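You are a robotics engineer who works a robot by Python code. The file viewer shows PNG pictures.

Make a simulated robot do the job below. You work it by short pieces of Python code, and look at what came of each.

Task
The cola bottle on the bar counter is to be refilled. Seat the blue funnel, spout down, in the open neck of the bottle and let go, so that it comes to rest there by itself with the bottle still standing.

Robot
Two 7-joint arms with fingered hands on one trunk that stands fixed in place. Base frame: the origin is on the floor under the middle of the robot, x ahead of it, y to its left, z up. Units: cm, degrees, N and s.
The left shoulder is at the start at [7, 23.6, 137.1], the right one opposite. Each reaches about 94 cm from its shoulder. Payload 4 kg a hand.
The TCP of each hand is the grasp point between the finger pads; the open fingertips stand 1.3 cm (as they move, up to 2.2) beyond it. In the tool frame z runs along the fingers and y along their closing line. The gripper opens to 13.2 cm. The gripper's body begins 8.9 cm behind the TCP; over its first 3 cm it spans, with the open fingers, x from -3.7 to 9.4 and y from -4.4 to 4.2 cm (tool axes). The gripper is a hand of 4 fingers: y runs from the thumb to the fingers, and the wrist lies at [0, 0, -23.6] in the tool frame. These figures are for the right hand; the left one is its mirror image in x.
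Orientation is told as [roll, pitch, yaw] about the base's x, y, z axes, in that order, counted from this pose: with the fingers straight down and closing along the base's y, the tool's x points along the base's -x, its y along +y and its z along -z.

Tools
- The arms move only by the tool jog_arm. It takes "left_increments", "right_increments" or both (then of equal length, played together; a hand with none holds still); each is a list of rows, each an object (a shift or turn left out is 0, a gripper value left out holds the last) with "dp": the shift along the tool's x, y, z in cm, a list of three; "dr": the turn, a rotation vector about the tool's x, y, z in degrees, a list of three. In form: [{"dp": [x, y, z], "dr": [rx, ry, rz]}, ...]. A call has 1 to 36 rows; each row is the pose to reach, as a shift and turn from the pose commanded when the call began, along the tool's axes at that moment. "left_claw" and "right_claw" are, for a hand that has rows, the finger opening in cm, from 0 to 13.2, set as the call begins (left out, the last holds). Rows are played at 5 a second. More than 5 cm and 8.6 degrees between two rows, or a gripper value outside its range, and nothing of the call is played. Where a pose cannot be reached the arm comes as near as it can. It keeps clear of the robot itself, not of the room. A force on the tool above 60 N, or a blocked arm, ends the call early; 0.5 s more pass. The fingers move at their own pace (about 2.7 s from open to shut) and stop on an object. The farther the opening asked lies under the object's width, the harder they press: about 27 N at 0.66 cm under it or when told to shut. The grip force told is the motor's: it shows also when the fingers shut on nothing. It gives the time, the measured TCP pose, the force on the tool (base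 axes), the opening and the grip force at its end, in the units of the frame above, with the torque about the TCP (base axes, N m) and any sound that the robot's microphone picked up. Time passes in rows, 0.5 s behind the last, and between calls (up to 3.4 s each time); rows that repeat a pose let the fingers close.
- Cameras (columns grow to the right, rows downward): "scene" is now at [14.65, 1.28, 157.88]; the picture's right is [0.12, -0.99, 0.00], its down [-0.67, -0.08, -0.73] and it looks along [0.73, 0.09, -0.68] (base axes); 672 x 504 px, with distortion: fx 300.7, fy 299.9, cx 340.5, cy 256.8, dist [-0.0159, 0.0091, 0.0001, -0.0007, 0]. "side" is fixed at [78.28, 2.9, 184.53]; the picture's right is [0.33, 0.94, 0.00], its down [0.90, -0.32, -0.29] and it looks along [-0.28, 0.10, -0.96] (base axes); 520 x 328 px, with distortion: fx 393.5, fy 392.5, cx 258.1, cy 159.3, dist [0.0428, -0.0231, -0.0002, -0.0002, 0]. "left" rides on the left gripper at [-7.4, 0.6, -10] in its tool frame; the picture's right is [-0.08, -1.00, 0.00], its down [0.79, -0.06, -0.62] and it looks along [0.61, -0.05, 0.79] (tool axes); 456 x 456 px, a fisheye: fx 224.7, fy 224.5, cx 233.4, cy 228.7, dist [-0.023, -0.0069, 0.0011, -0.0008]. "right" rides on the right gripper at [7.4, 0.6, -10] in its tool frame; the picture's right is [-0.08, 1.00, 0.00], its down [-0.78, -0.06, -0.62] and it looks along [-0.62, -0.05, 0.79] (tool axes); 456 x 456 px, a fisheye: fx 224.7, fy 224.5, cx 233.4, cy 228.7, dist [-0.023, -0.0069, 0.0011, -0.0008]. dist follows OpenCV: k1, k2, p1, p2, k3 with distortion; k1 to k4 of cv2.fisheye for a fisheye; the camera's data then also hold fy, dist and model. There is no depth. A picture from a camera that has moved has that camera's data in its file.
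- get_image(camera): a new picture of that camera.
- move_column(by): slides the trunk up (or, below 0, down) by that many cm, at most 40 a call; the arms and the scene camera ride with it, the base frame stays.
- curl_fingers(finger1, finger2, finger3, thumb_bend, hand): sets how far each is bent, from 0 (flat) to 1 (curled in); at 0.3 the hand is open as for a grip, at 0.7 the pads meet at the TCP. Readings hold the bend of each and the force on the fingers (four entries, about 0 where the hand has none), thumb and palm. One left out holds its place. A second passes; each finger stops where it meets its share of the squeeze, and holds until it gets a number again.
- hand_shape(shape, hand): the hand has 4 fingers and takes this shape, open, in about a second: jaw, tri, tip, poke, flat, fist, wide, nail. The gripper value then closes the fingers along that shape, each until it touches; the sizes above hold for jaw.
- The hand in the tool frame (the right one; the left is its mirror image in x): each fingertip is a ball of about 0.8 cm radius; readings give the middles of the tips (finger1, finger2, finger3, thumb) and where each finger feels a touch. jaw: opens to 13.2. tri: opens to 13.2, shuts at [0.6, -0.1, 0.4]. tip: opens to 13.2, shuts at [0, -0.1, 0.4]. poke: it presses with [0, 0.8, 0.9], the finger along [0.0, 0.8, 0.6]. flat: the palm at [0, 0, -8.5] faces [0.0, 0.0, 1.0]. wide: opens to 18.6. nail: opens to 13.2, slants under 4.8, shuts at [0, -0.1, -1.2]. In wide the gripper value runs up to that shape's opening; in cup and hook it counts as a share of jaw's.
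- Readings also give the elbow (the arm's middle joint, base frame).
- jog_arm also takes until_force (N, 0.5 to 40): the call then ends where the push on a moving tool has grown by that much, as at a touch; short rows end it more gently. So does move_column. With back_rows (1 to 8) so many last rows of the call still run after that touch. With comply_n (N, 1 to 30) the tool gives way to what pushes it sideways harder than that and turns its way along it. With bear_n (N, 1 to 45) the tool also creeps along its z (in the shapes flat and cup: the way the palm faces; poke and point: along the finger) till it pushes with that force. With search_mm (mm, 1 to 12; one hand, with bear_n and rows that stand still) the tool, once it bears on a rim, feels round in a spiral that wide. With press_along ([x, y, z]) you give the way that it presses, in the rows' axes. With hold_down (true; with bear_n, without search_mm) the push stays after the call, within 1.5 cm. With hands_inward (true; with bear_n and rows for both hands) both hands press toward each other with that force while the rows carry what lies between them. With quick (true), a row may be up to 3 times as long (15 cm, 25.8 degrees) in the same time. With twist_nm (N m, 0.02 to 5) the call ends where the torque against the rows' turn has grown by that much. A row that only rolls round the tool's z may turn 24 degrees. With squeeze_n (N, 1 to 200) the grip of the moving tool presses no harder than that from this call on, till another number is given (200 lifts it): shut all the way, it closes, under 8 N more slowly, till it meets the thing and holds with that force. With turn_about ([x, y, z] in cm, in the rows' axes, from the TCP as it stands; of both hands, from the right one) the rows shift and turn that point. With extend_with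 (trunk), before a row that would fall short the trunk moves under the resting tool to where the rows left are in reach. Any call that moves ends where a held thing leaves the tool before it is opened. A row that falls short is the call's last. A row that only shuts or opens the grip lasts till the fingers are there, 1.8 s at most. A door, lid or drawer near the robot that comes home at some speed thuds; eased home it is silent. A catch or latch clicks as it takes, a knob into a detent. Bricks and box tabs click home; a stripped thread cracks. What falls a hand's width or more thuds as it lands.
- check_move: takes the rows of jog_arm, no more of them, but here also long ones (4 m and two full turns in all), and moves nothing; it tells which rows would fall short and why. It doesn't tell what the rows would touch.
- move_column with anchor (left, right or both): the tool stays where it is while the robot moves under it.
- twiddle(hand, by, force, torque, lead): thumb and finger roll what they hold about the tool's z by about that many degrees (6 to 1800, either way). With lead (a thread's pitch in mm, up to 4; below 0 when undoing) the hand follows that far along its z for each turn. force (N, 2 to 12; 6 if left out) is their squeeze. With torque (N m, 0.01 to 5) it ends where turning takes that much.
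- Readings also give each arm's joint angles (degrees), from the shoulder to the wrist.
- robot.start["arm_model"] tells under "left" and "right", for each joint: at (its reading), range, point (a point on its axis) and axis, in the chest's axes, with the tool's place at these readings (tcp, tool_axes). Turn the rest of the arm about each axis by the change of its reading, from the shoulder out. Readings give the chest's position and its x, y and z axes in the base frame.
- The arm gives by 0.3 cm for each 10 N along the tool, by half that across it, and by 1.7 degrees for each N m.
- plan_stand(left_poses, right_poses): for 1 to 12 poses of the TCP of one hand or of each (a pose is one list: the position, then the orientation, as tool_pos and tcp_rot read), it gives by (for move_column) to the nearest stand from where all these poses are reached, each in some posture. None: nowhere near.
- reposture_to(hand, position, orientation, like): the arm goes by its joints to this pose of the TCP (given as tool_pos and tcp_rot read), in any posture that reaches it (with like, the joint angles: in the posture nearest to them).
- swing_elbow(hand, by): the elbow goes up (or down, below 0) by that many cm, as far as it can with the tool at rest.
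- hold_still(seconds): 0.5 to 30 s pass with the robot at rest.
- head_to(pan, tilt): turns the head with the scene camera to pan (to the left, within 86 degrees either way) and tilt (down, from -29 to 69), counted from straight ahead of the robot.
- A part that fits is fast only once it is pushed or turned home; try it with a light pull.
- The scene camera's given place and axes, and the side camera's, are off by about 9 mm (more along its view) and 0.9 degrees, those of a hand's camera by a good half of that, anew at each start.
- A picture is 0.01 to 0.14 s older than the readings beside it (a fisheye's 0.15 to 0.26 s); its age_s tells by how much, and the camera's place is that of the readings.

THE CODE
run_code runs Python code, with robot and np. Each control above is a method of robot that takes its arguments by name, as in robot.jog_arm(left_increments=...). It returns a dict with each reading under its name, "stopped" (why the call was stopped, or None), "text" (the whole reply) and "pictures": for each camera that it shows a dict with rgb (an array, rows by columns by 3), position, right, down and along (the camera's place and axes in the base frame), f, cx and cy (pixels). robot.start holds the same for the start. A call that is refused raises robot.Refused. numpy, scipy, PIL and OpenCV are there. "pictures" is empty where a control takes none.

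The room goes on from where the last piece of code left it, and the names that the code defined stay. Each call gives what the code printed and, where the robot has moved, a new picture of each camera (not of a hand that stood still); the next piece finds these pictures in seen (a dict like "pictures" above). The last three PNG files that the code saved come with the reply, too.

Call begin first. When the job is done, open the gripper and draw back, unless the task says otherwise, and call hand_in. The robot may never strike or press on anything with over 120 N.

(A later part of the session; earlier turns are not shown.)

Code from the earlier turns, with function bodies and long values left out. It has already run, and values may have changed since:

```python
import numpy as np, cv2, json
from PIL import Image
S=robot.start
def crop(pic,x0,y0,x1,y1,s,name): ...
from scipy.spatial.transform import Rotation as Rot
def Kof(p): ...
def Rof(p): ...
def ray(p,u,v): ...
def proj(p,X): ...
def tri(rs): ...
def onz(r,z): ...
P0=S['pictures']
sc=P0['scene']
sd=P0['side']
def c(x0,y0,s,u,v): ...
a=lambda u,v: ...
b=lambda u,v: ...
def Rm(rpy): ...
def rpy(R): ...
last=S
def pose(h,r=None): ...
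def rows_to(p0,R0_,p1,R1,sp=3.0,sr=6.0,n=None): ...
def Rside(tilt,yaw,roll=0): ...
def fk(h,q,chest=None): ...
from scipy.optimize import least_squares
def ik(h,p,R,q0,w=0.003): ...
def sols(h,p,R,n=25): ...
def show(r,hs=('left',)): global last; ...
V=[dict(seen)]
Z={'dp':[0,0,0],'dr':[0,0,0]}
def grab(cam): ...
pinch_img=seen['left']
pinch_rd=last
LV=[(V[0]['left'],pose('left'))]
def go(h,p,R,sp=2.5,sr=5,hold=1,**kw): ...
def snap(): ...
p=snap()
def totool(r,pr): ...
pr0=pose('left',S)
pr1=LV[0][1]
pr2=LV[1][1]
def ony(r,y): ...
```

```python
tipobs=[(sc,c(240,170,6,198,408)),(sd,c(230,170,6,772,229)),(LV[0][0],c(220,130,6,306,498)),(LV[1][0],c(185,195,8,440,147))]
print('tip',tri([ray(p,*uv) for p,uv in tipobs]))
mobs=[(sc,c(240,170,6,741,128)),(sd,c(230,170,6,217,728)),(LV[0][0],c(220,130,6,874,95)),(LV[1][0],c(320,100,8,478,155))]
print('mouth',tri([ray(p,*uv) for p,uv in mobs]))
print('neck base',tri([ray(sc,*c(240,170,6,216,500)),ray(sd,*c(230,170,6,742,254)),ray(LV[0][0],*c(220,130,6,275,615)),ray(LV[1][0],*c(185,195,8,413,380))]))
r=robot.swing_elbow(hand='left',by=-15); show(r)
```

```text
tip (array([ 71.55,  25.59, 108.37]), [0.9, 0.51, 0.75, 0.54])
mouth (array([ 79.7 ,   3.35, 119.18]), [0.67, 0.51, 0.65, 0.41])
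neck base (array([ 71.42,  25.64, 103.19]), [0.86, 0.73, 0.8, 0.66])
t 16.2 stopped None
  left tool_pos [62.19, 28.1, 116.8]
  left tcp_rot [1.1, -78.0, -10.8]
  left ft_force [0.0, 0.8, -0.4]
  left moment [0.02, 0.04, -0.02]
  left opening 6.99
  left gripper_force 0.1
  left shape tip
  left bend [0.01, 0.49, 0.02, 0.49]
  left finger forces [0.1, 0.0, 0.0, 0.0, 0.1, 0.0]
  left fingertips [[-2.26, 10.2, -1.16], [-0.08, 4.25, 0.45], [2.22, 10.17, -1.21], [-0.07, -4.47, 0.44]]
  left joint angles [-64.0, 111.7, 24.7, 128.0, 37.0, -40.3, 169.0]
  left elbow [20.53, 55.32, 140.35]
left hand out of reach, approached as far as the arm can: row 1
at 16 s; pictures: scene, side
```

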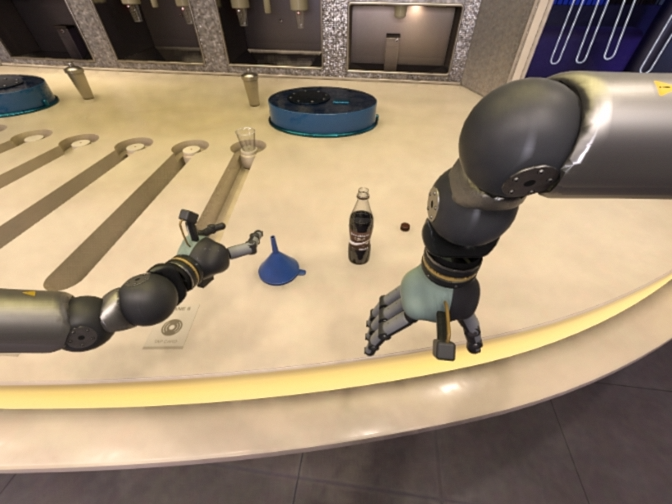

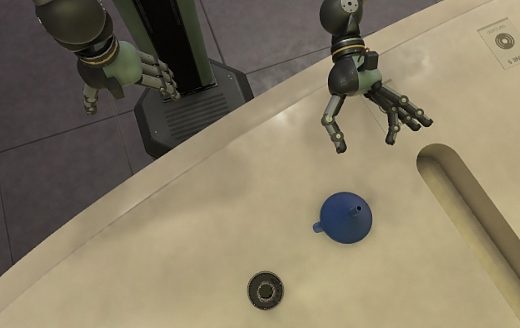

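```python
print(last['chest position'],last['trunk travel left (down, up)'])
Rt=Rside(8,-10); pt=np.array([61,28,116.])
q0=np.array(last['left_joint angles'])
for like in ([5,30,-15,120,0,-30,130],[20,45,-40,120,10,-25,150]):
    q,e=ik('left',pt,Rt,like); print(q,e,fk('left',q)[2][3])
    for s in np.linspace(0,1,9):
        pp,RR,pts=fk('left',q0+(q-q0)*s); print(pp,pts[3],pts[5])
```

```text
[0.51, 0.03, 136.66] [-85.0, 9.0]
[ -8.81  42.73  -2.51 128.3   -5.01 -30.97 133.96] 0.0009658727830252857 [  6.28  46.92 110.9 ]
[ 61.97  27.99 117.26] [ 21.    55.24 140.29] [ 39.15  31.88 122.07]
[ 61.56  33.64 118.1 ] [ 16.23  57.03 139.1 ] [ 38.46  35.35 122.81]
[ 60.64  37.99 118.19] [ 11.84  58.01 136.74] [ 37.48  37.97 122.94]
[ 59.58  40.77 117.57] [  8.13  58.15 133.34] [ 36.49  39.61 122.5 ]
[ 58.79  41.77 116.48] [  5.38  57.46 129.15] [ 35.77  40.19 121.63]
[ 58.52  40.91 115.29] [  3.76  55.94 124.46] [ 35.51  39.68 120.56]
[ 58.9   38.21 114.48] [  3.39  53.64 119.63] [ 35.82  38.09 119.6 ]
[ 59.82  33.83 114.57] [  4.26  50.61 114.99] [ 36.68  35.51 119.08]
[ 61.  28. 116.] [  6.28  46.92 110.9 ] [ 37.94  32.06 119.28]
[  7.58  69.81 -36.   128.06  21.25 -32.04 146.19] 0.0009459073504306688 [ 11.43  55.41 123.42]
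[ 61.97  27.99 117.26] [ 21.    55.24 140.29] [ 39.15  31.88 122.07]
[ 61.62  32.76 118.1 ] [ 17.63  56.5  140.37] [ 38.53  34.9  122.71]
[ 60.92  36.47 118.42] [ 14.5   57.42 139.5 ] [ 37.71  37.19 122.88]
[ 60.14  38.88 118.19] [ 11.87  57.99 137.76] [ 36.92  38.65 122.58]
[ 59.57  39.8  117.52] [  9.93  58.19 135.34] [ 36.35  39.17 121.91]
[ 59.38  39.14 116.66] [  8.86  58.02 132.44] [ 36.15  38.74 121.02]
[ 59.64  36.88 115.92] [  8.75  57.5  129.31] [ 36.39  37.36 120.15]
[ 60.26  33.11 115.62] [  9.62  56.62 126.22] [ 37.03  35.1  119.51]
[ 61.  28. 116.] [ 11.43  55.41 123.42] [ 37.94  32.06 119.28]
at 16 s; pictures: none, as the robot has not moved
```

```python
q,e=ik('left',pt,Rt,[5,35,-18,122,3,-30,135])
r=robot.reposture_to(hand='left',position=pt.tolist(),orientation=rpy(Rt).tolist(),like=q.tolist()); show(r)
snap()
r=go('left',[64,27,109],Rside(8,-10))
p=snap(); crop(p,0,0,456,456,2,'a.png')
```

```text
t 19.0 stopped None
  left tool_pos [61.13, 27.92, 115.85]
  left tcp_rot [0.2, -82.2, -10.2]
  left ft_force [-0.2, 0.6, -0.4]
  left moment [-0.04, 0.0, 0.01]
  left opening 7.0
  left gripper_force 0.0
  left shape tip
  left bend [0.01, 0.49, 0.02, 0.49]
  left finger forces [0.1, 0.0, 0.0, 0.0, 0.0, 0.0]
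  left fingertips [[-2.28, 10.19, -1.26], [-0.08, 4.25, 0.45], [2.22, 10.17, -1.21], [-0.07, -4.47, 0.44]]
  left joint angles [-6.4, 55.0, -13.9, 128.3, 8.2, -30.7, 138.2]
  left elbow [7.66, 51.68, 116.51]
t 21.3 stopped None
  left tool_pos [64.13, 27.05, 109.11]
  left tcp_rot [-0.5, -82.0, -9.5]
  left ft_force [0.2, 0.4, 0.1]
  left moment [-0.01, 0.02, 0.03]
  left opening 7.0
  left gripper_force 0.1
  left shape tip
  left bend [0.01, 0.49, 0.02, 0.49]
  left finger forces [0.0, 0.0, 0.0, 0.1, 0.1, 0.0]
  left fingertips [[-2.28, 10.19, -1.26], [-0.08, 4.25, 0.45], [2.22, 10.17, -1.21], [-0.07, -4.47, 0.44]]
  left joint angles [-2.4, 45.9, -20.5, 116.7, 10.5, -22.9, 130.0]
  left elbow [8.93, 47.85, 112.28]
left joints allow a turn about the tool's z of: [320.0, -70.0]
at 22 s; pictures: scene, left, side, a.png
```

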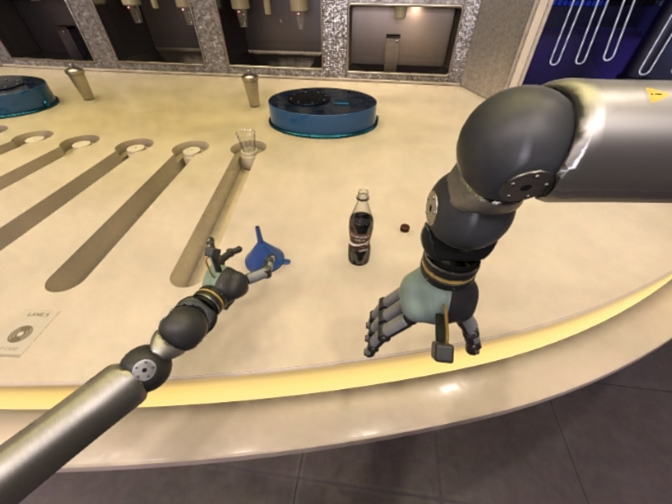

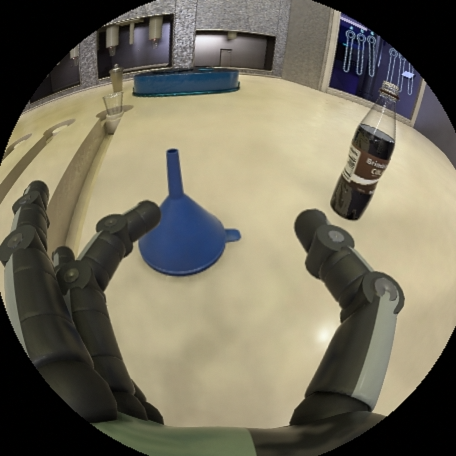

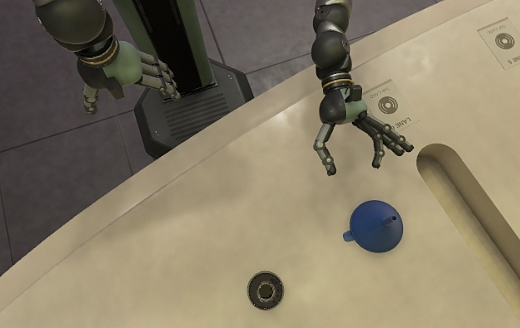

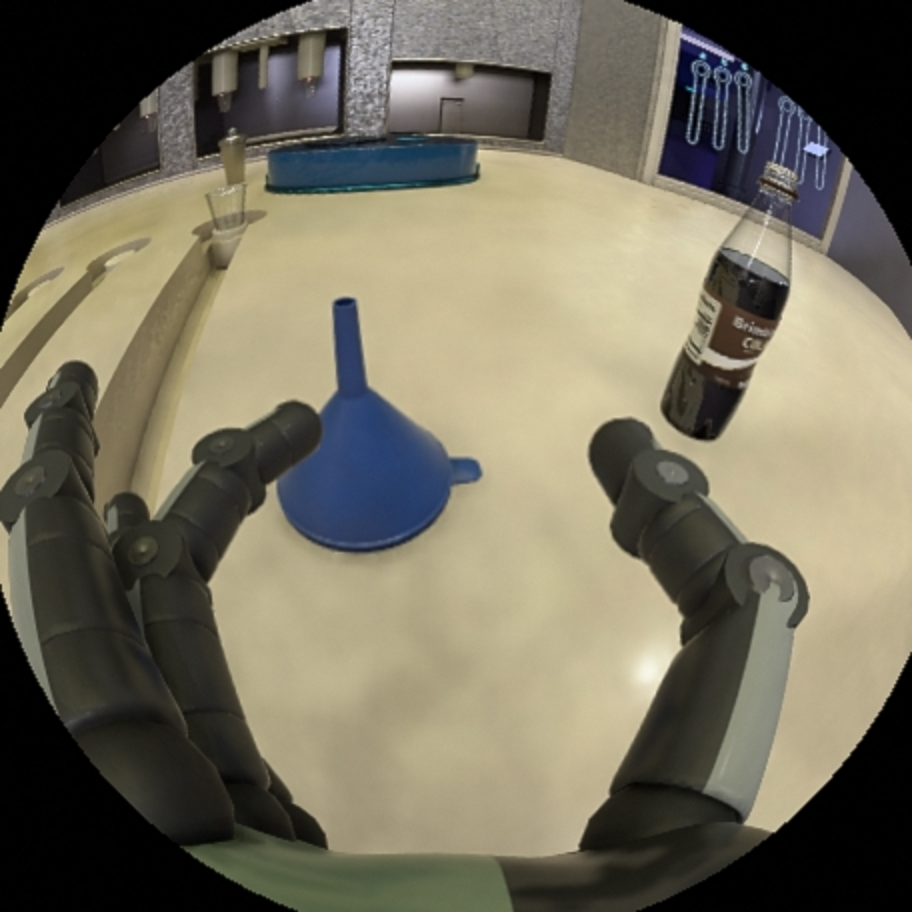

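```python
print(r['text'])
V.append(dict(seen))
crop(LV[2][0],0,0,456,456,2,'a.png')
def blue(p):
    im=p['rgb'].astype(float); m=(im[...,2]>im[...,0]*1.25+8)&(im[...,2]>im[...,1]*1.05)
    return m
def sidec(p):
    m=blue(p); ys,xs=np.nonzero(m); return xs.mean(),ys.mean(),len(xs)
print(sidec(P0['side']),sidec(V[1]['side']),sidec(seen['side']))
for i in range(2):
    r=robot.hold_still(seconds=2); show(r,()); ps=grab('side'); print(sidec(ps))
crop(ps,230,170,430,320,5,'b.png')
crop(LV[3][0],125,135,255,290,6,'c.png')
```

```text
t: 21.3
left_tool_pos: [64.13, 27.05, 109.11]
left_tcp_rot: [-0.5, -82.0, -9.5]
left_ft_force: [0.2, 0.4, 0.1]
left_moment: [-0.01, 0.02, 0.03]
left_opening: 7.0
left_gripper_force: 0.1
left_shape: tip
left_bend: [0.01, 0.49, 0.02, 0.49]
left_finger forces: [0.0, 0.0, 0.0, 0.1, 0.1, 0.0]
left_fingertips: [[-2.28, 10.19, -1.26], [-0.08, 4.25, 0.45], [2.22, 10.17, -1.21], [-0.07, -4.47, 0.44]]
left_joint angles: [-2.4, 45.9, -20.5, 116.7, 10.5, -22.9, 130.0]
left_elbow: [8.93, 47.85, 112.28]
right_tool_pos: [40.19, -8.37, 117.92]
right_tcp_rot: [-0.1, 0.1, 0.0]
right_ft_force: [-0.2, -0.5, 0.3]
right_moment: [0.01, 0.0, 0.01]
right_opening: 13.18
right_gripper_force: 0.0
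right_shape: jaw
right_bend: [0.3, 0.3, 0.3, 0.3]
right_finger forces: [0.1, 0.0, 0.0, 0.0, 0.0, 0.0]
right_fingertips: [[2.28, 7.45, 0.53], [0.05, 7.39, 0.48], [-2.35, 7.4, 0.49], [0.03, -7.47, 0.37]]
right_joint angles: [115.0, 27.6, -94.0, 124.3, -83.7, 22.5, 97.2]
right_elbow: [36.4, -36.75, 150.68]
left joints allow a turn about the tool's z of: [320.0, -70.0]
trunk travel left (down, up): [-85.0, 9.0]
chest position: [0.36, 0.14, 137.16]
chest axes: [[1.0, 0.0, -0.0027], [0.0, 1.0, -0.0008], [0.0027, 0.0008, 1.0]]
head pan, tilt: [7.0, 42.6]
(np.float64(341.9298245614035), np.float64(217.26372382569326), 1767) (np.float64(342.80467899891187), np.float64(217.43253536452667), 1838) (np.float64(371.1244212962963), np.float64(225.59953703703704), 1728)
t 23.8 stopped None
(np.float64(371.05981416957025), np.float64(225.5261324041812), 1722)
t 25.8 stopped None
(np.float64(371.1422787738577), np.float64(225.51937536148063), 1729)
at 26 s; pictures: scene, side, a.png, b.png, c.png
```

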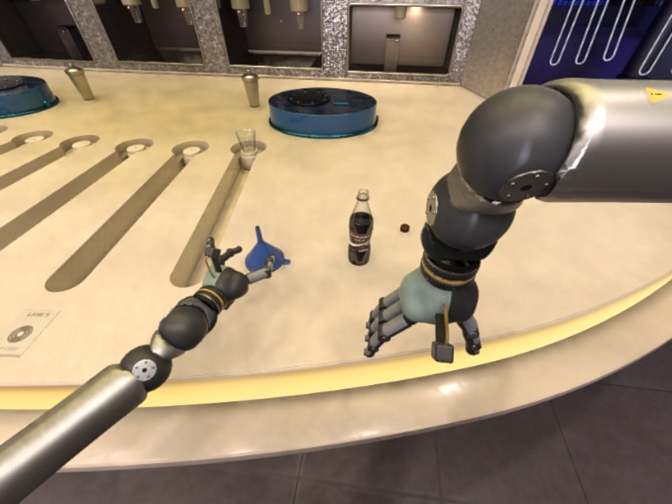

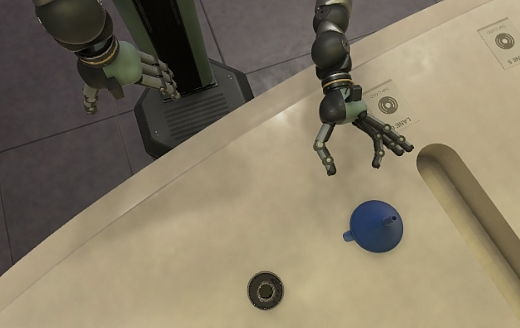

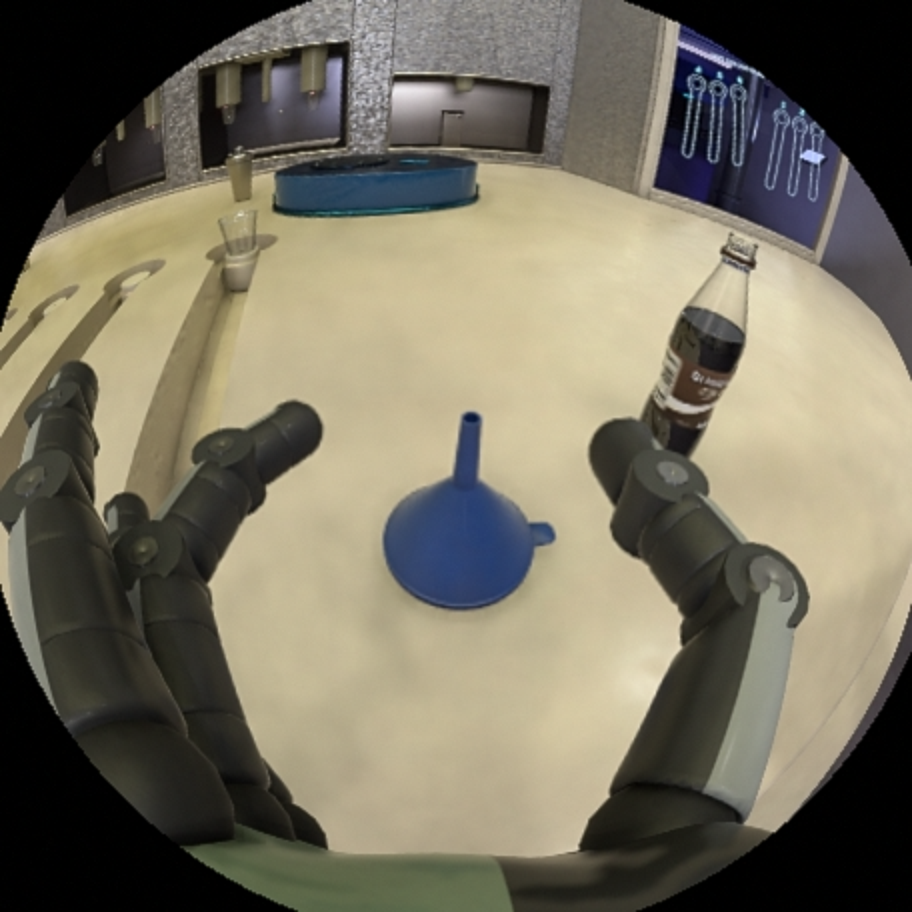

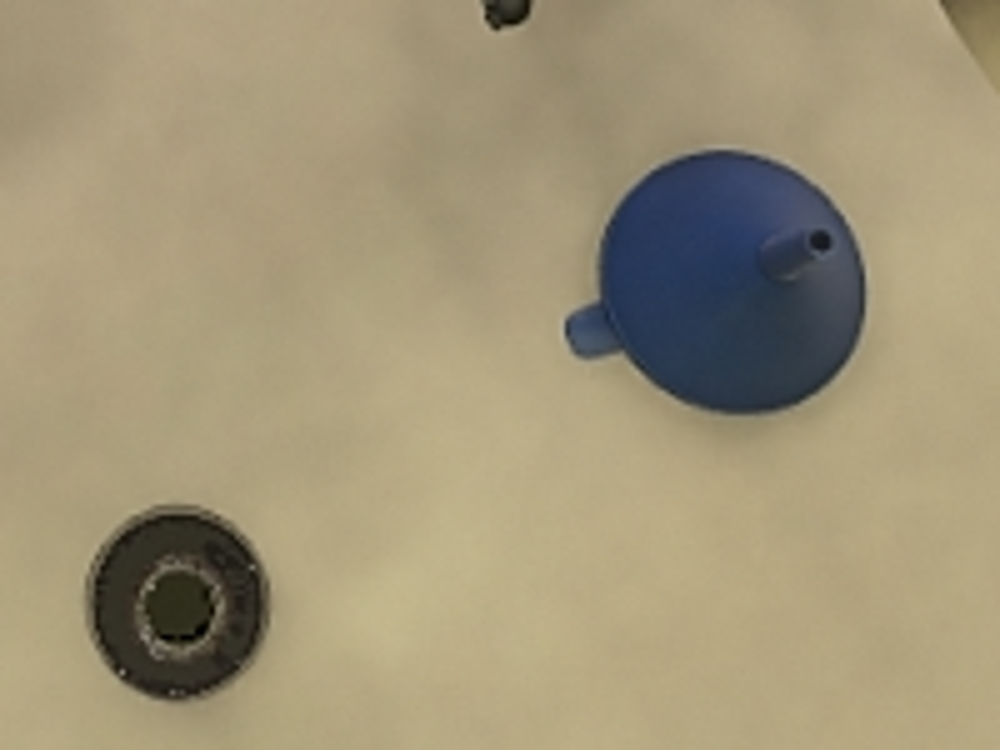

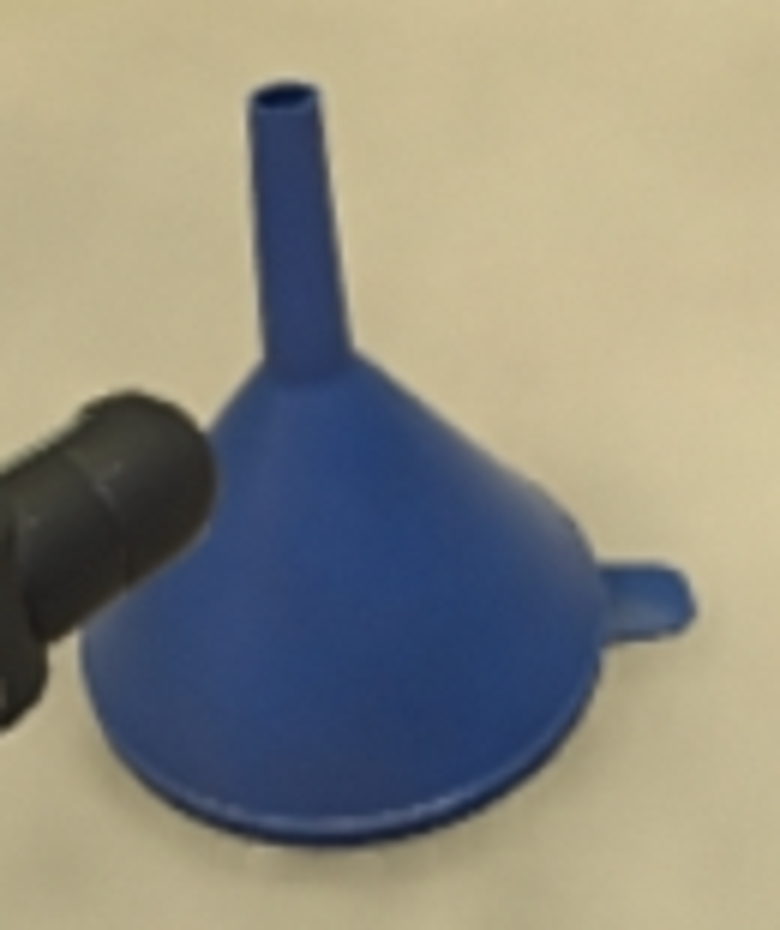

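```python
ps2=ps; sc2=seen['scene']
tip2=[(ps2,c(230,170,5,820,241)),(LV[3][0],c(125,135,6,285,97))]
X,e=tri([ray(p,*uv) for p,uv in tip2]); print(X,e)
print([onz(ray(p,*uv),108.4) for p,uv in tip2])
yaw=-5
Rg=Rside(7,yaw); fw=np.array([np.cos(np.radians(yaw)),np.sin(np.radians(yaw)),0])
r=go('left',np.array([75.5,31.5,107.5])-5.5*fw,Rg,sp=1.5)
p=snap(); crop(p,100,80,360,340,4,'a.png')
```

```text
[ 76.02  31.39 107.66] [0.21, 0.21]
[array([ 76.06,  31.34, 108.4 ]), array([ 74.33,  31.03, 108.4 ])]
t 27.6 stopped None
  left tool_pos [69.88, 31.93, 107.39]
  left tcp_rot [-0.8, -82.7, -4.2]
  left ft_force [0.4, -0.4, 0.0]
  left moment [-0.02, 0.0, -0.02]
  left opening 7.0
  left gripper_force 0.1
  left shape tip
  left bend [0.01, 0.49, 0.02, 0.49]
  left finger forces [0.0, 0.1, 0.1, 0.0, 0.0, 0.0]
  left fingertips [[-2.28, 10.19, -1.26], [-0.08, 4.25, 0.45], [2.22, 10.17, -1.21], [-0.07, -4.47, 0.44]]
  left joint angles [5.5, 42.7, -21.0, 104.1, 9.1, -19.7, 131.1]
  left elbow [12.21, 46.5, 110.78]
left joints allow a turn about the tool's z of: [330.0, -80.0]
at 28 s; pictures: scene, left, side, a.png
```

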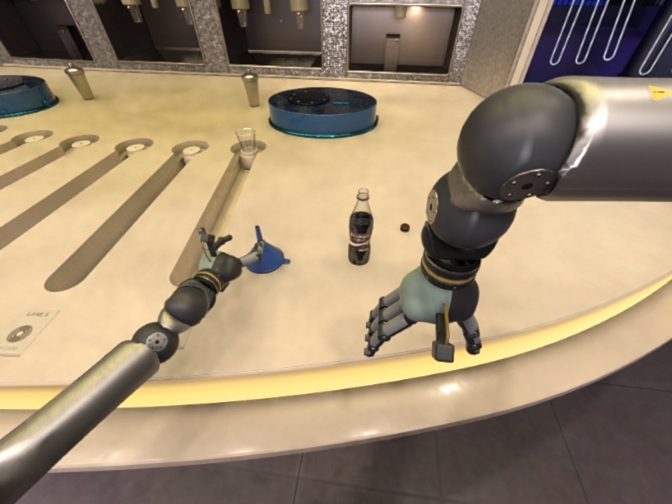

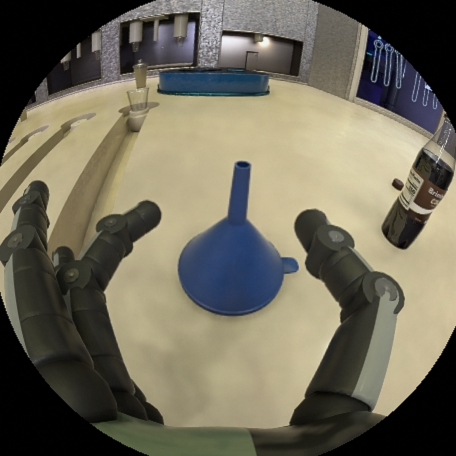

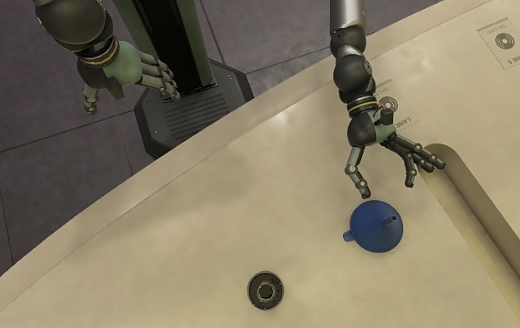

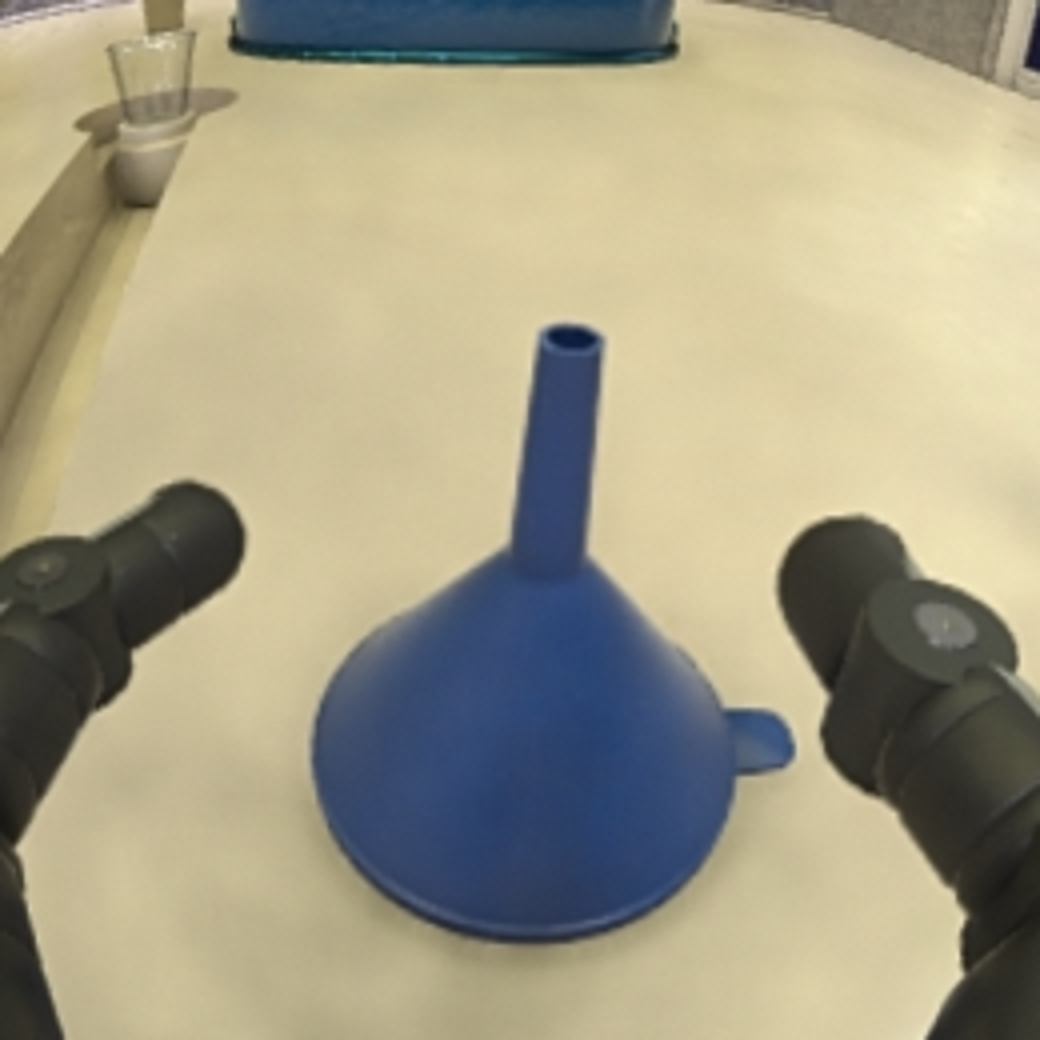

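```python
V.append(dict(seen))
def montage(items,name,s=8,half=20):
    W=len(items); cols=min(W,4); rows=(W+cols-1)//cols; n=2*half*s
    M=np.zeros((rows*n,cols*n,3),np.uint8)
    for i,(p,uv) in enumerate(items):
        A=np.array([[s,0,n/2-s*uv[0]],[0,s,n/2-s*uv[1]]],float)
        im=cv2.warpAffine(np.ascontiguousarray(p['rgb']).astype(np.uint8),A,(n,n),flags=cv2.INTER_CUBIC)
        im=(255*(im/255.)**0.75).astype(np.uint8)
        cv2.drawMarker(im,(n//2,n//2),(255,0,0),cv2.MARKER_CROSS,14,1); cv2.putText(im,str(i),(5,20),0,0.7,(255,0,0),2)
        M[i//cols*n:(i//cols+1)*n,i%cols*n:(i%cols+1)*n]=im
    Image.fromarray(M).save(name)
def tw(pr,x): return pr[0]+pr[1]@np.array(x,float)
f2=[-0.08,4.25,0.45]; th=[-0.07,-4.47,0.44]
it=[(LV[4][0],proj(LV[4][0],tw(LV[4][1],f2))[0]),(LV[4][0],proj(LV[4][0],tw(LV[4][1],th))[0]),
    (pinch_img,proj(pinch_img,tw(pose('left',pinch_rd),[-0.05,1.59,0.49]))[0]),(pinch_img,proj(pinch_img,tw(pose('left',pinch_rd),[0.02,-1.79,0.39]))[0]),
    (V[3]['side'],proj(sd,tw(LV[4][1],f2))[0]),(V[3]['side'],proj(sd,tw(LV[4][1],th))[0]),
    (V[1]['side'],proj(sd,tw(LV[1][1],f2))[0]),(V[1]['side'],proj(sd,tw(LV[1][1],th))[0]),
    (LV[2][0],(235,208.5)),(LV[2][0],(232.5,240)),(LV[2][0],(371,119.5)),(LV[3][0],(391,84))]
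for i,(p,uv) in enumerate(it): print(i,np.array(uv))
montage(it,'a.png',s=7,half=22)
```

```text
0 [160.84 211.41]
1 [308.43 221.  ]
2 [206.83 211.01]
3 [265.86 216.87]
4 [402.25 185.44]
5 [360.59 195.96]
6 [384.08 142.09]
7 [336.83 149.71]
8 [235.  208.5]
9 [232.5 240. ]
10 [371.  119.5]
11 [391  84]
at 28 s; pictures: a.png
```

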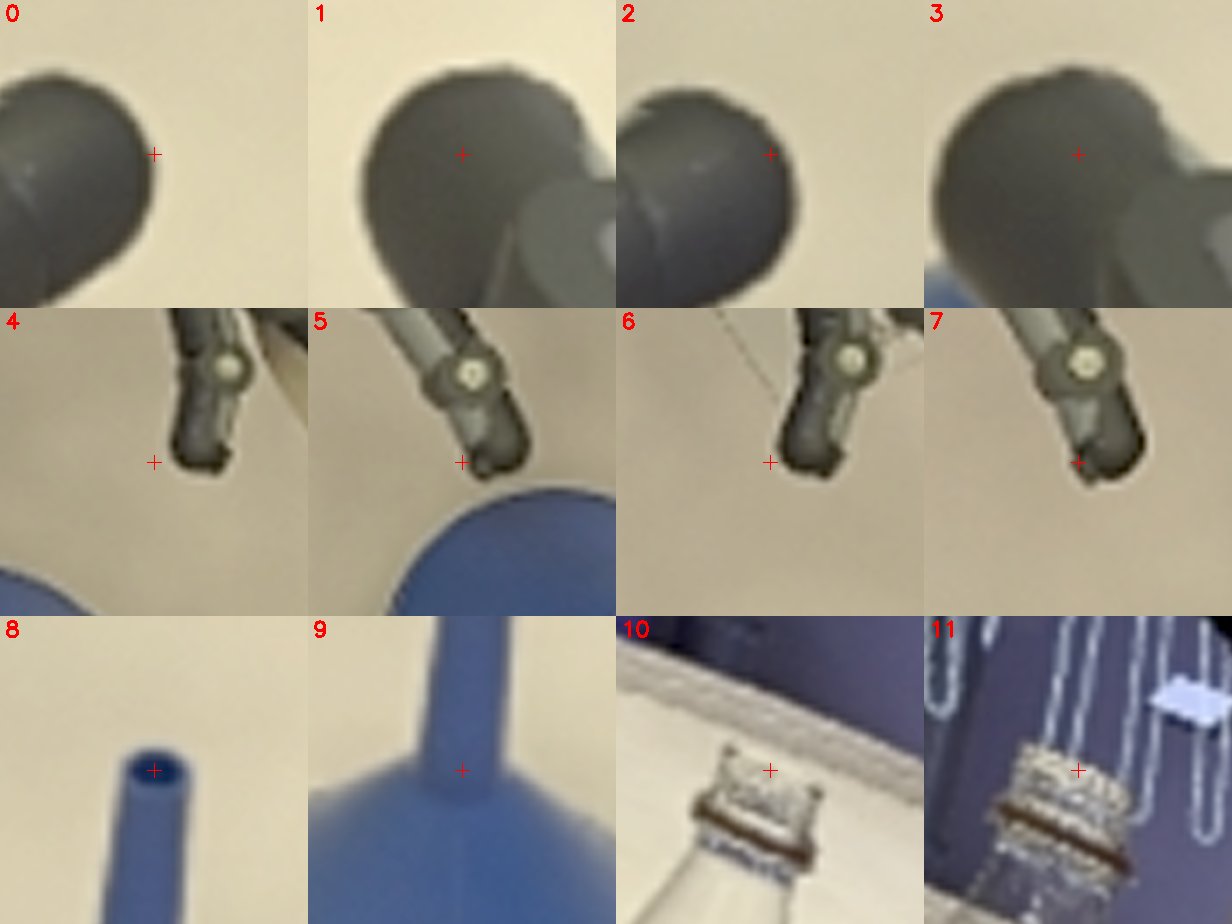

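```python
def camname(p):
    s=p['rgb'].shape
    return 'scene' if s[1]==672 else 'side' if s[1]==520 else p.get('name','left')
CAL={k:np.zeros(6) for k in ['scene','side','left','right']}
def cor(p,cal=None):
    x=(cal or CAL)[camname(p)]; R=Rof(p); q=dict(p)
    q['position']=np.array(p['position'])+R@x[:3]; R2=R@Rot.from_rotvec(x[3:],degrees=True).as_matrix()
    q['right'],q['down'],q['along']=R2.T; return q
def m(i,x,y): # montage pixel -> picture pixel
    uv=it[i][1]; return (uv[0]+(x-(i%4)*308-154)/7, uv[1]+(y-(i//4)*308-154)/7)
prp=pose('left',pinch_rd)
known=[(it[0][0],m(0,57,170),tw(LV[4][1],f2),1.0),(it[1][0],m(1,475,183),tw(LV[4][1],th),1.5),
 (pinch_img,m(2,698,188),tw(prp,[-0.05,1.59,0.49]),1.0),(pinch_img,m(3,1046,190),tw(prp,[0.02,-1.79,0.39]),1.5),
 (it[4][0],m(4,201,443),tw(LV[4][1],f2),0.7),(it[5][0],m(5,498,443),tw(LV[4][1],th),0.7),
 (it[6][0],m(6,810,445),tw(LV[1][1],f2),0.7),(it[7][0],m(7,1111,447),tw(LV[1][1],th),0.7)]
obs={'tip1':tipobs+[(LV[2][0],m(8,156,769))],
 'base1':[(sc,c(240,170,6,216,500)),(sd,c(230,170,6,742,254)),(LV[0][0],c(220,130,6,275,615)),(LV[1][0],c(185,195,8,413,380)),(LV[2][0],m(9,461,773))],
 'tab1':[(sc,c(240,170,6,396,621)),(sd,c(230,170,6,498,350)),(LV[0][0],c(220,130,6,437,725)),(LV[1][0],c(185,195,8,763,562))],
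 'mouth':mobs+[(LV[2][0],m(10,773,771)),(LV[3][0],m(11,1075,769))],
 'tip2':tip2+[(LV[4][0],c(100,80,4,572,339))],
 'base2':[(ps2,c(230,170,5,786,256)),(LV[3][0],c(125,135,6,308,362)),(LV[4][0],c(100,80,4,549,560))],
 'tab2':[(ps2,c(230,170,5,566,337)),(LV[3][0],c(125,135,6,694,602)),(LV[4][0],c(100,80,4,794,743))]}
def bundle(obs,known,names=('scene','side','left','right')):
    ks=list(obs); X0=[tri([ray(p,*uv) for p,uv in obs[k]])[0] for k in ks]
    def un(x): return {n:x[6*i:6*i+6] for i,n in enumerate(names)},x[6*len(names):].reshape(-1,3)
    def f(x):
        cal,X=un(x); r=[]
        for k,Xi in zip(ks,X):
            for p,uv in obs[k]: r+=list((proj(cor(p,cal),Xi)[0]-uv)/0.6)
        for p,uv,Xi,s in known: r+=list((proj(cor(p,cal),Xi)[0]-uv)/s)
        for n in names:
            s=0.6 if n in('left','right') else 1
            r+=list(cal[n]/(s*np.array([.7,.7,1.2,.7,.7,.7])))
        return np.array(r)
    s=least_squares(f,np.r_[np.zeros(6*len(names)),np.ravel(X0)],loss='soft_l1',f_scale=1.5)
    cal,X=un(s.x); CAL.update(cal)
    for n in names: print(n,cal[n])
    for k,Xi in zip(ks,X): print(k,Xi,[tuple((proj(cor(p),Xi)[0]-uv).round(1).tolist()) for p,uv in obs[k]])
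    print('known',[tuple((proj(cor(p),Xi)[0]-uv).round(1).tolist()) for p,uv,Xi,s in known])
    return dict(zip(ks,X))
PT=bundle(obs,known)
```

```text
scene [ 0.23  0.23  0.27 -0.63  0.52 -0.22]
side [ 0.08  0.05  0.92 -0.31 -0.6   0.03]
left [ 0.43 -0.14  1.29  0.78 -0.26  0.18]
right [ 0.  0.  0.  0.  0. -0.]
tip1 [ 71.98  24.99 107.72] [(0.2, -0.0), (0.6, -0.2), (-0.4, -0.1), (-0.3, -0.1), (1.2, 0.2)]
base1 [ 71.95  25.   102.44] [(-0.0, -0.3), (-0.4, -0.1), (-0.6, 0.2), (-0.5, -0.2), (0.8, 0.1)]
tab1 [71.82 17.2  95.4 ] [(0.1, 0.5), (0.4, -0.1), (-0.0, -0.2), (0.2, -0.1)]
mouth [ 80.14   2.91 118.4 ] [(-0.2, -0.1), (0.0, 0.1), (-0.4, -0.1), (-0.8, 0.6), (0.8, -0.6), (0.4, 0.1)]
tip2 [ 75.94  30.48 107.6 ] [(0.0, -0.1), (0.2, -0.0), (-0.1, -0.0)]
base2 [ 75.81  30.5  102.4 ] [(-1.5, -0.0), (0.1, -0.2), (-0.5, -0.0)]
tab2 [75.87 22.75 95.24] [(0.5, 0.1), (0.2, -0.1), (-0.0, 0.2)]
known [(-0.2, 1.9), (-0.5, 0.3), (-0.0, -0.9), (0.9, -0.8), (-0.7, 0.6), (0.1, 0.8), (0.1, -0.4), (0.2, -0.5)]
at 28 s; pictures: none, as the robot has not moved
```

```python
G=np.array([75.88,30.5,103.3])
pg=G-Rg@np.array([0,-0.1,0.45])
r=go('left',pg+[0,0,1.5],Rg,sp=1.0)
r=go('left',pg,Rg,sp=0.7,left_claw=4.0,hold=4)
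p=snap()
def overlay(p,pts,box,s,name):
    x0,y0,x1,y1=box
    im=np.array(Image.fromarray(p['rgb'].astype(np.uint8)).crop(box).resize(((x1-x0)*s,(y1-y0)*s),Image.BICUBIC))
    for uv in proj(cor(p),pts):
        cv2.drawMarker(im,(int((uv[0]-x0+.5)*s),int((uv[1]-y0+.5)*s)),(255,0,0),cv2.MARKER_CROSS,10,1)
    Image.fromarray(im).save(name)
pr=pose('left'); ft=last['left_fingertips']
pts=[PT['tip2'],PT['base2'],G,tw(pr,ft[1]),tw(pr,ft[3])]
print(np.array(pts))
overlay(p,pts,(130,100,340,330),4,'a.png')
overlay(grab('side'),pts,(330,160,460,270),7,'b.png')
```

```text
t 29.9 stopped None
  left tool_pos [75.32, 30.77, 104.97]
  left tcp_rot [-0.1, -83.1, -5.1]
  left ft_force [-0.3, 0.4, -0.2]
  left moment [0.02, 0.06, 0.0]
  left opening 7.0
  left gripper_force 0.1
  left shape tip
  left bend [0.01, 0.49, 0.02, 0.49]
  left finger forces [0.0, 0.1, 0.0, 0.1, 0.0, 0.0]
  left fingertips [[-2.28, 10.19, -1.26], [-0.08, 4.25, 0.45], [2.22, 10.17, -1.21], [-0.07, -4.47, 0.44]]
  left joint angles [14.9, 35.9, -25.6, 90.7, 8.4, -14.8, 128.3]
  left elbow [17.06, 42.75, 109.47]
left joints allow a turn about the tool's z of: [360.0, -90.0]
t 31.7 stopped None
  left tool_pos [75.48, 30.57, 103.42]
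  left tcp_rot [0.0, -83.1, -5.2]
  left ft_force [0.5, -0.1, -0.5]
  left moment [0.0, -0.02, -0.02]
  left opening 3.92
  left gripper_force 0.0
  left shape tip
  left bend [0.01, 0.58, 0.0, 0.58]
  left finger forces [0.0, 0.0, 0.0, 0.0, 0.0, 0.1]
  left fingertips [[-2.28, 10.27, -1.15], [0.0, 2.71, 0.5], [2.31, 10.3, -1.28], [-0.01, -2.91, 0.34]]
  left joint angles [14.8, 34.7, -26.0, 88.4, 9.1, -12.9, 127.5]
  left elbow [17.0, 42.45, 109.46]
left joints allow a turn about the tool's z of: [360.0, -90.0]
[[ 75.94  30.48 107.6 ]
 [ 75.81  30.5  102.4 ]
 [ 75.88  30.5  103.3 ]
 [ 76.22  33.22 103.36]
 [ 75.55  27.64 103.39]]
at 32 s; pictures: scene, left, side, a.png, b.png
```

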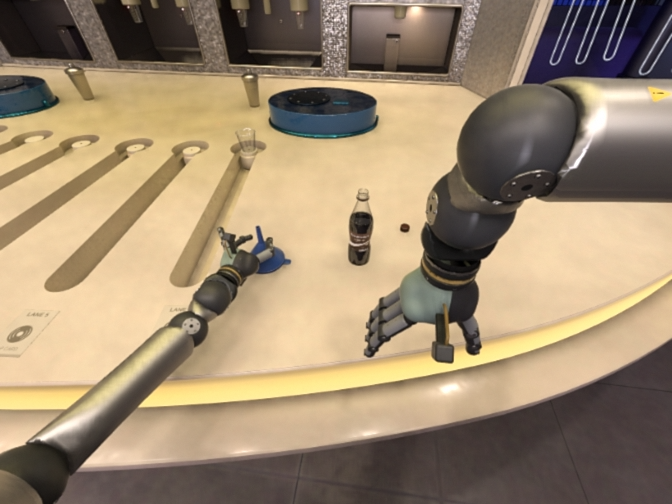

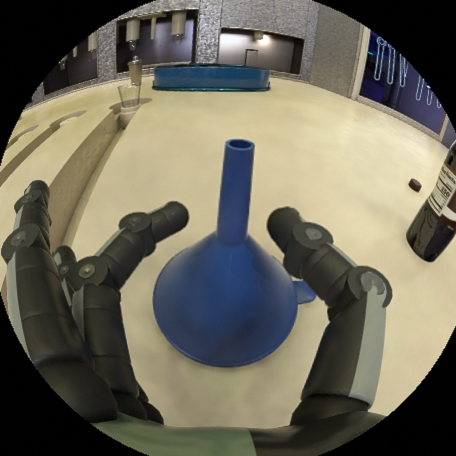

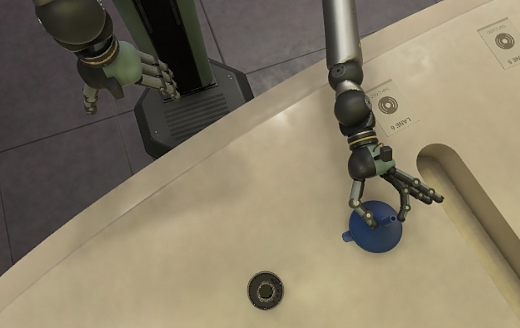

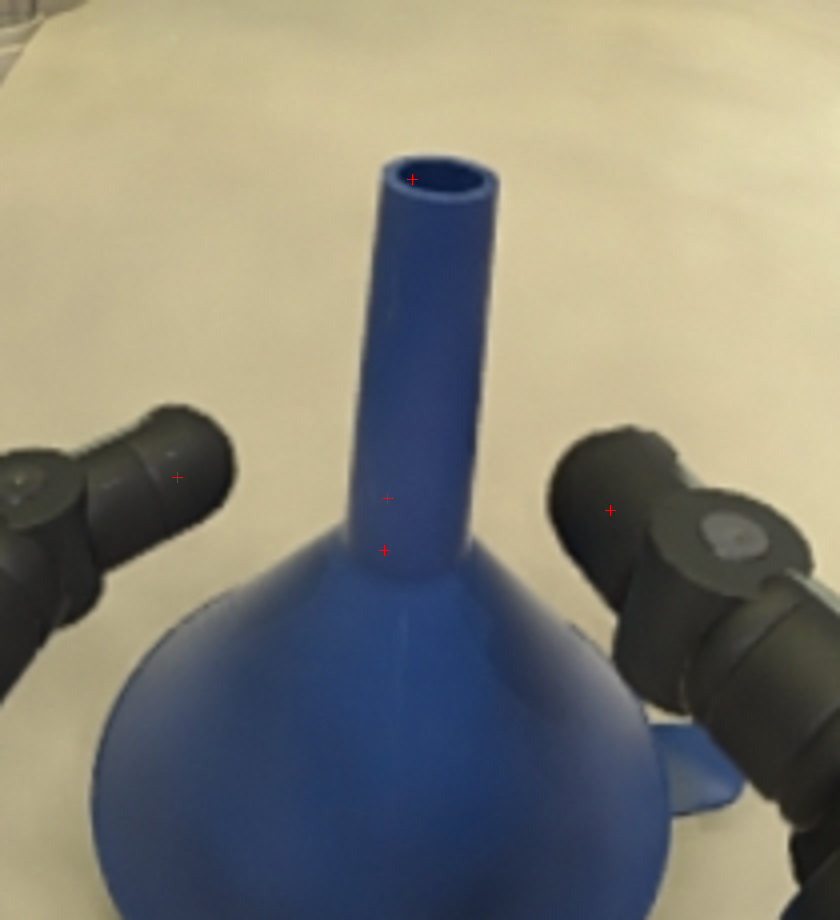

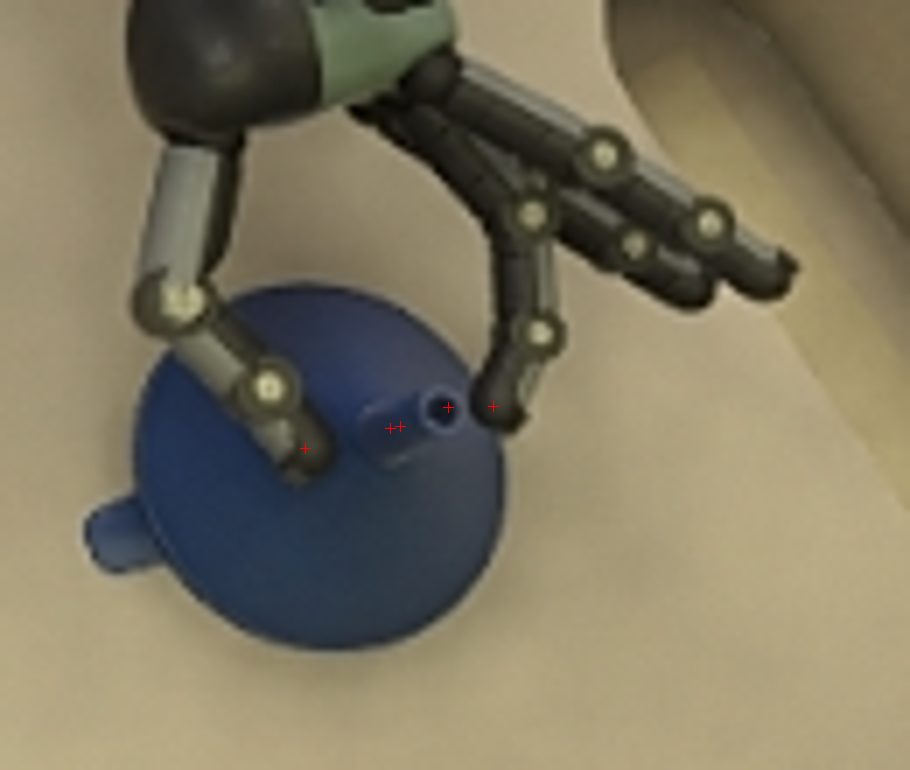

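```python
row={'dp':[0.05,-0.27,0.03],'dr':[0,0,0]}
r=robot.jog_arm(left_increments=[row]*3); show(r)
r=robot.jog_arm(left_increments=[Z]*8,left_claw=0,squeeze_n=12); show(r)
p=snap(); pr=pose('left'); ft=last['left_fingertips']
pts=[tw(pr,ft[1]),tw(pr,ft[3])]
overlay(p,pts,(130,100,340,330),4,'a.png')
overlay(grab('side'),pts,(330,160,460,270),7,'b.png')
```

```text
t 32.8 stopped None
  left tool_pos [75.53, 30.35, 103.3]
  left tcp_rot [0.0, -83.1, -5.1]
  left ft_force [-0.2, -0.6, -0.6]
  left moment [-0.01, 0.0, 0.02]
  left opening 3.98
  left gripper_force 0.2
  left shape tip
  left bend [0.01, 0.58, 0.01, 0.58]
  left finger forces [0.0, 0.1, 0.0, 0.0, 0.1, 0.0]
  left fingertips [[-2.28, 10.27, -1.15], [-0.03, 2.85, 0.5], [2.32, 10.19, -1.16], [-0.01, -2.91, 0.34]]
  left joint angles [14.9, 34.4, -26.2, 88.2, 9.3, -12.9, 127.2]
  left elbow [17.33, 42.04, 109.15]
left joints allow a turn about the tool's z of: [360.0, -90.0]
t 35.9 stopped None
  left tool_pos [75.53, 30.35, 103.3]
  left tcp_rot [-0.1, -83.1, -5.0]
  left ft_force [-0.6, -0.6, -1.0]
  left moment [0.04, -0.02, -0.03]
  left opening 1.54
  left gripper_force 11.4
  left shape tip
  left bend [0.26, 0.67, 0.24, 0.65]
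  left finger forces [0.0, 10.5, 0.0, 0.1, 10.5, 0.0]
  left fingertips [[-2.36, 7.85, 0.32], [-0.04, 1.25, 0.37], [2.32, 7.95, 0.35], [0.03, -1.68, 0.3]]
  left joint angles [14.9, 34.4, -26.2, 88.2, 9.3, -12.9, 127.2]
  left elbow [17.33, 42.04, 109.15]
left_touch: [-, [-0.01, 0.77, 0.38], -, [0.03, -0.99, 0.41]]
left joints allow a turn about the tool's z of: [360.0, -90.0]
at 36 s; pictures: scene, left, side, a.png, b.png
```

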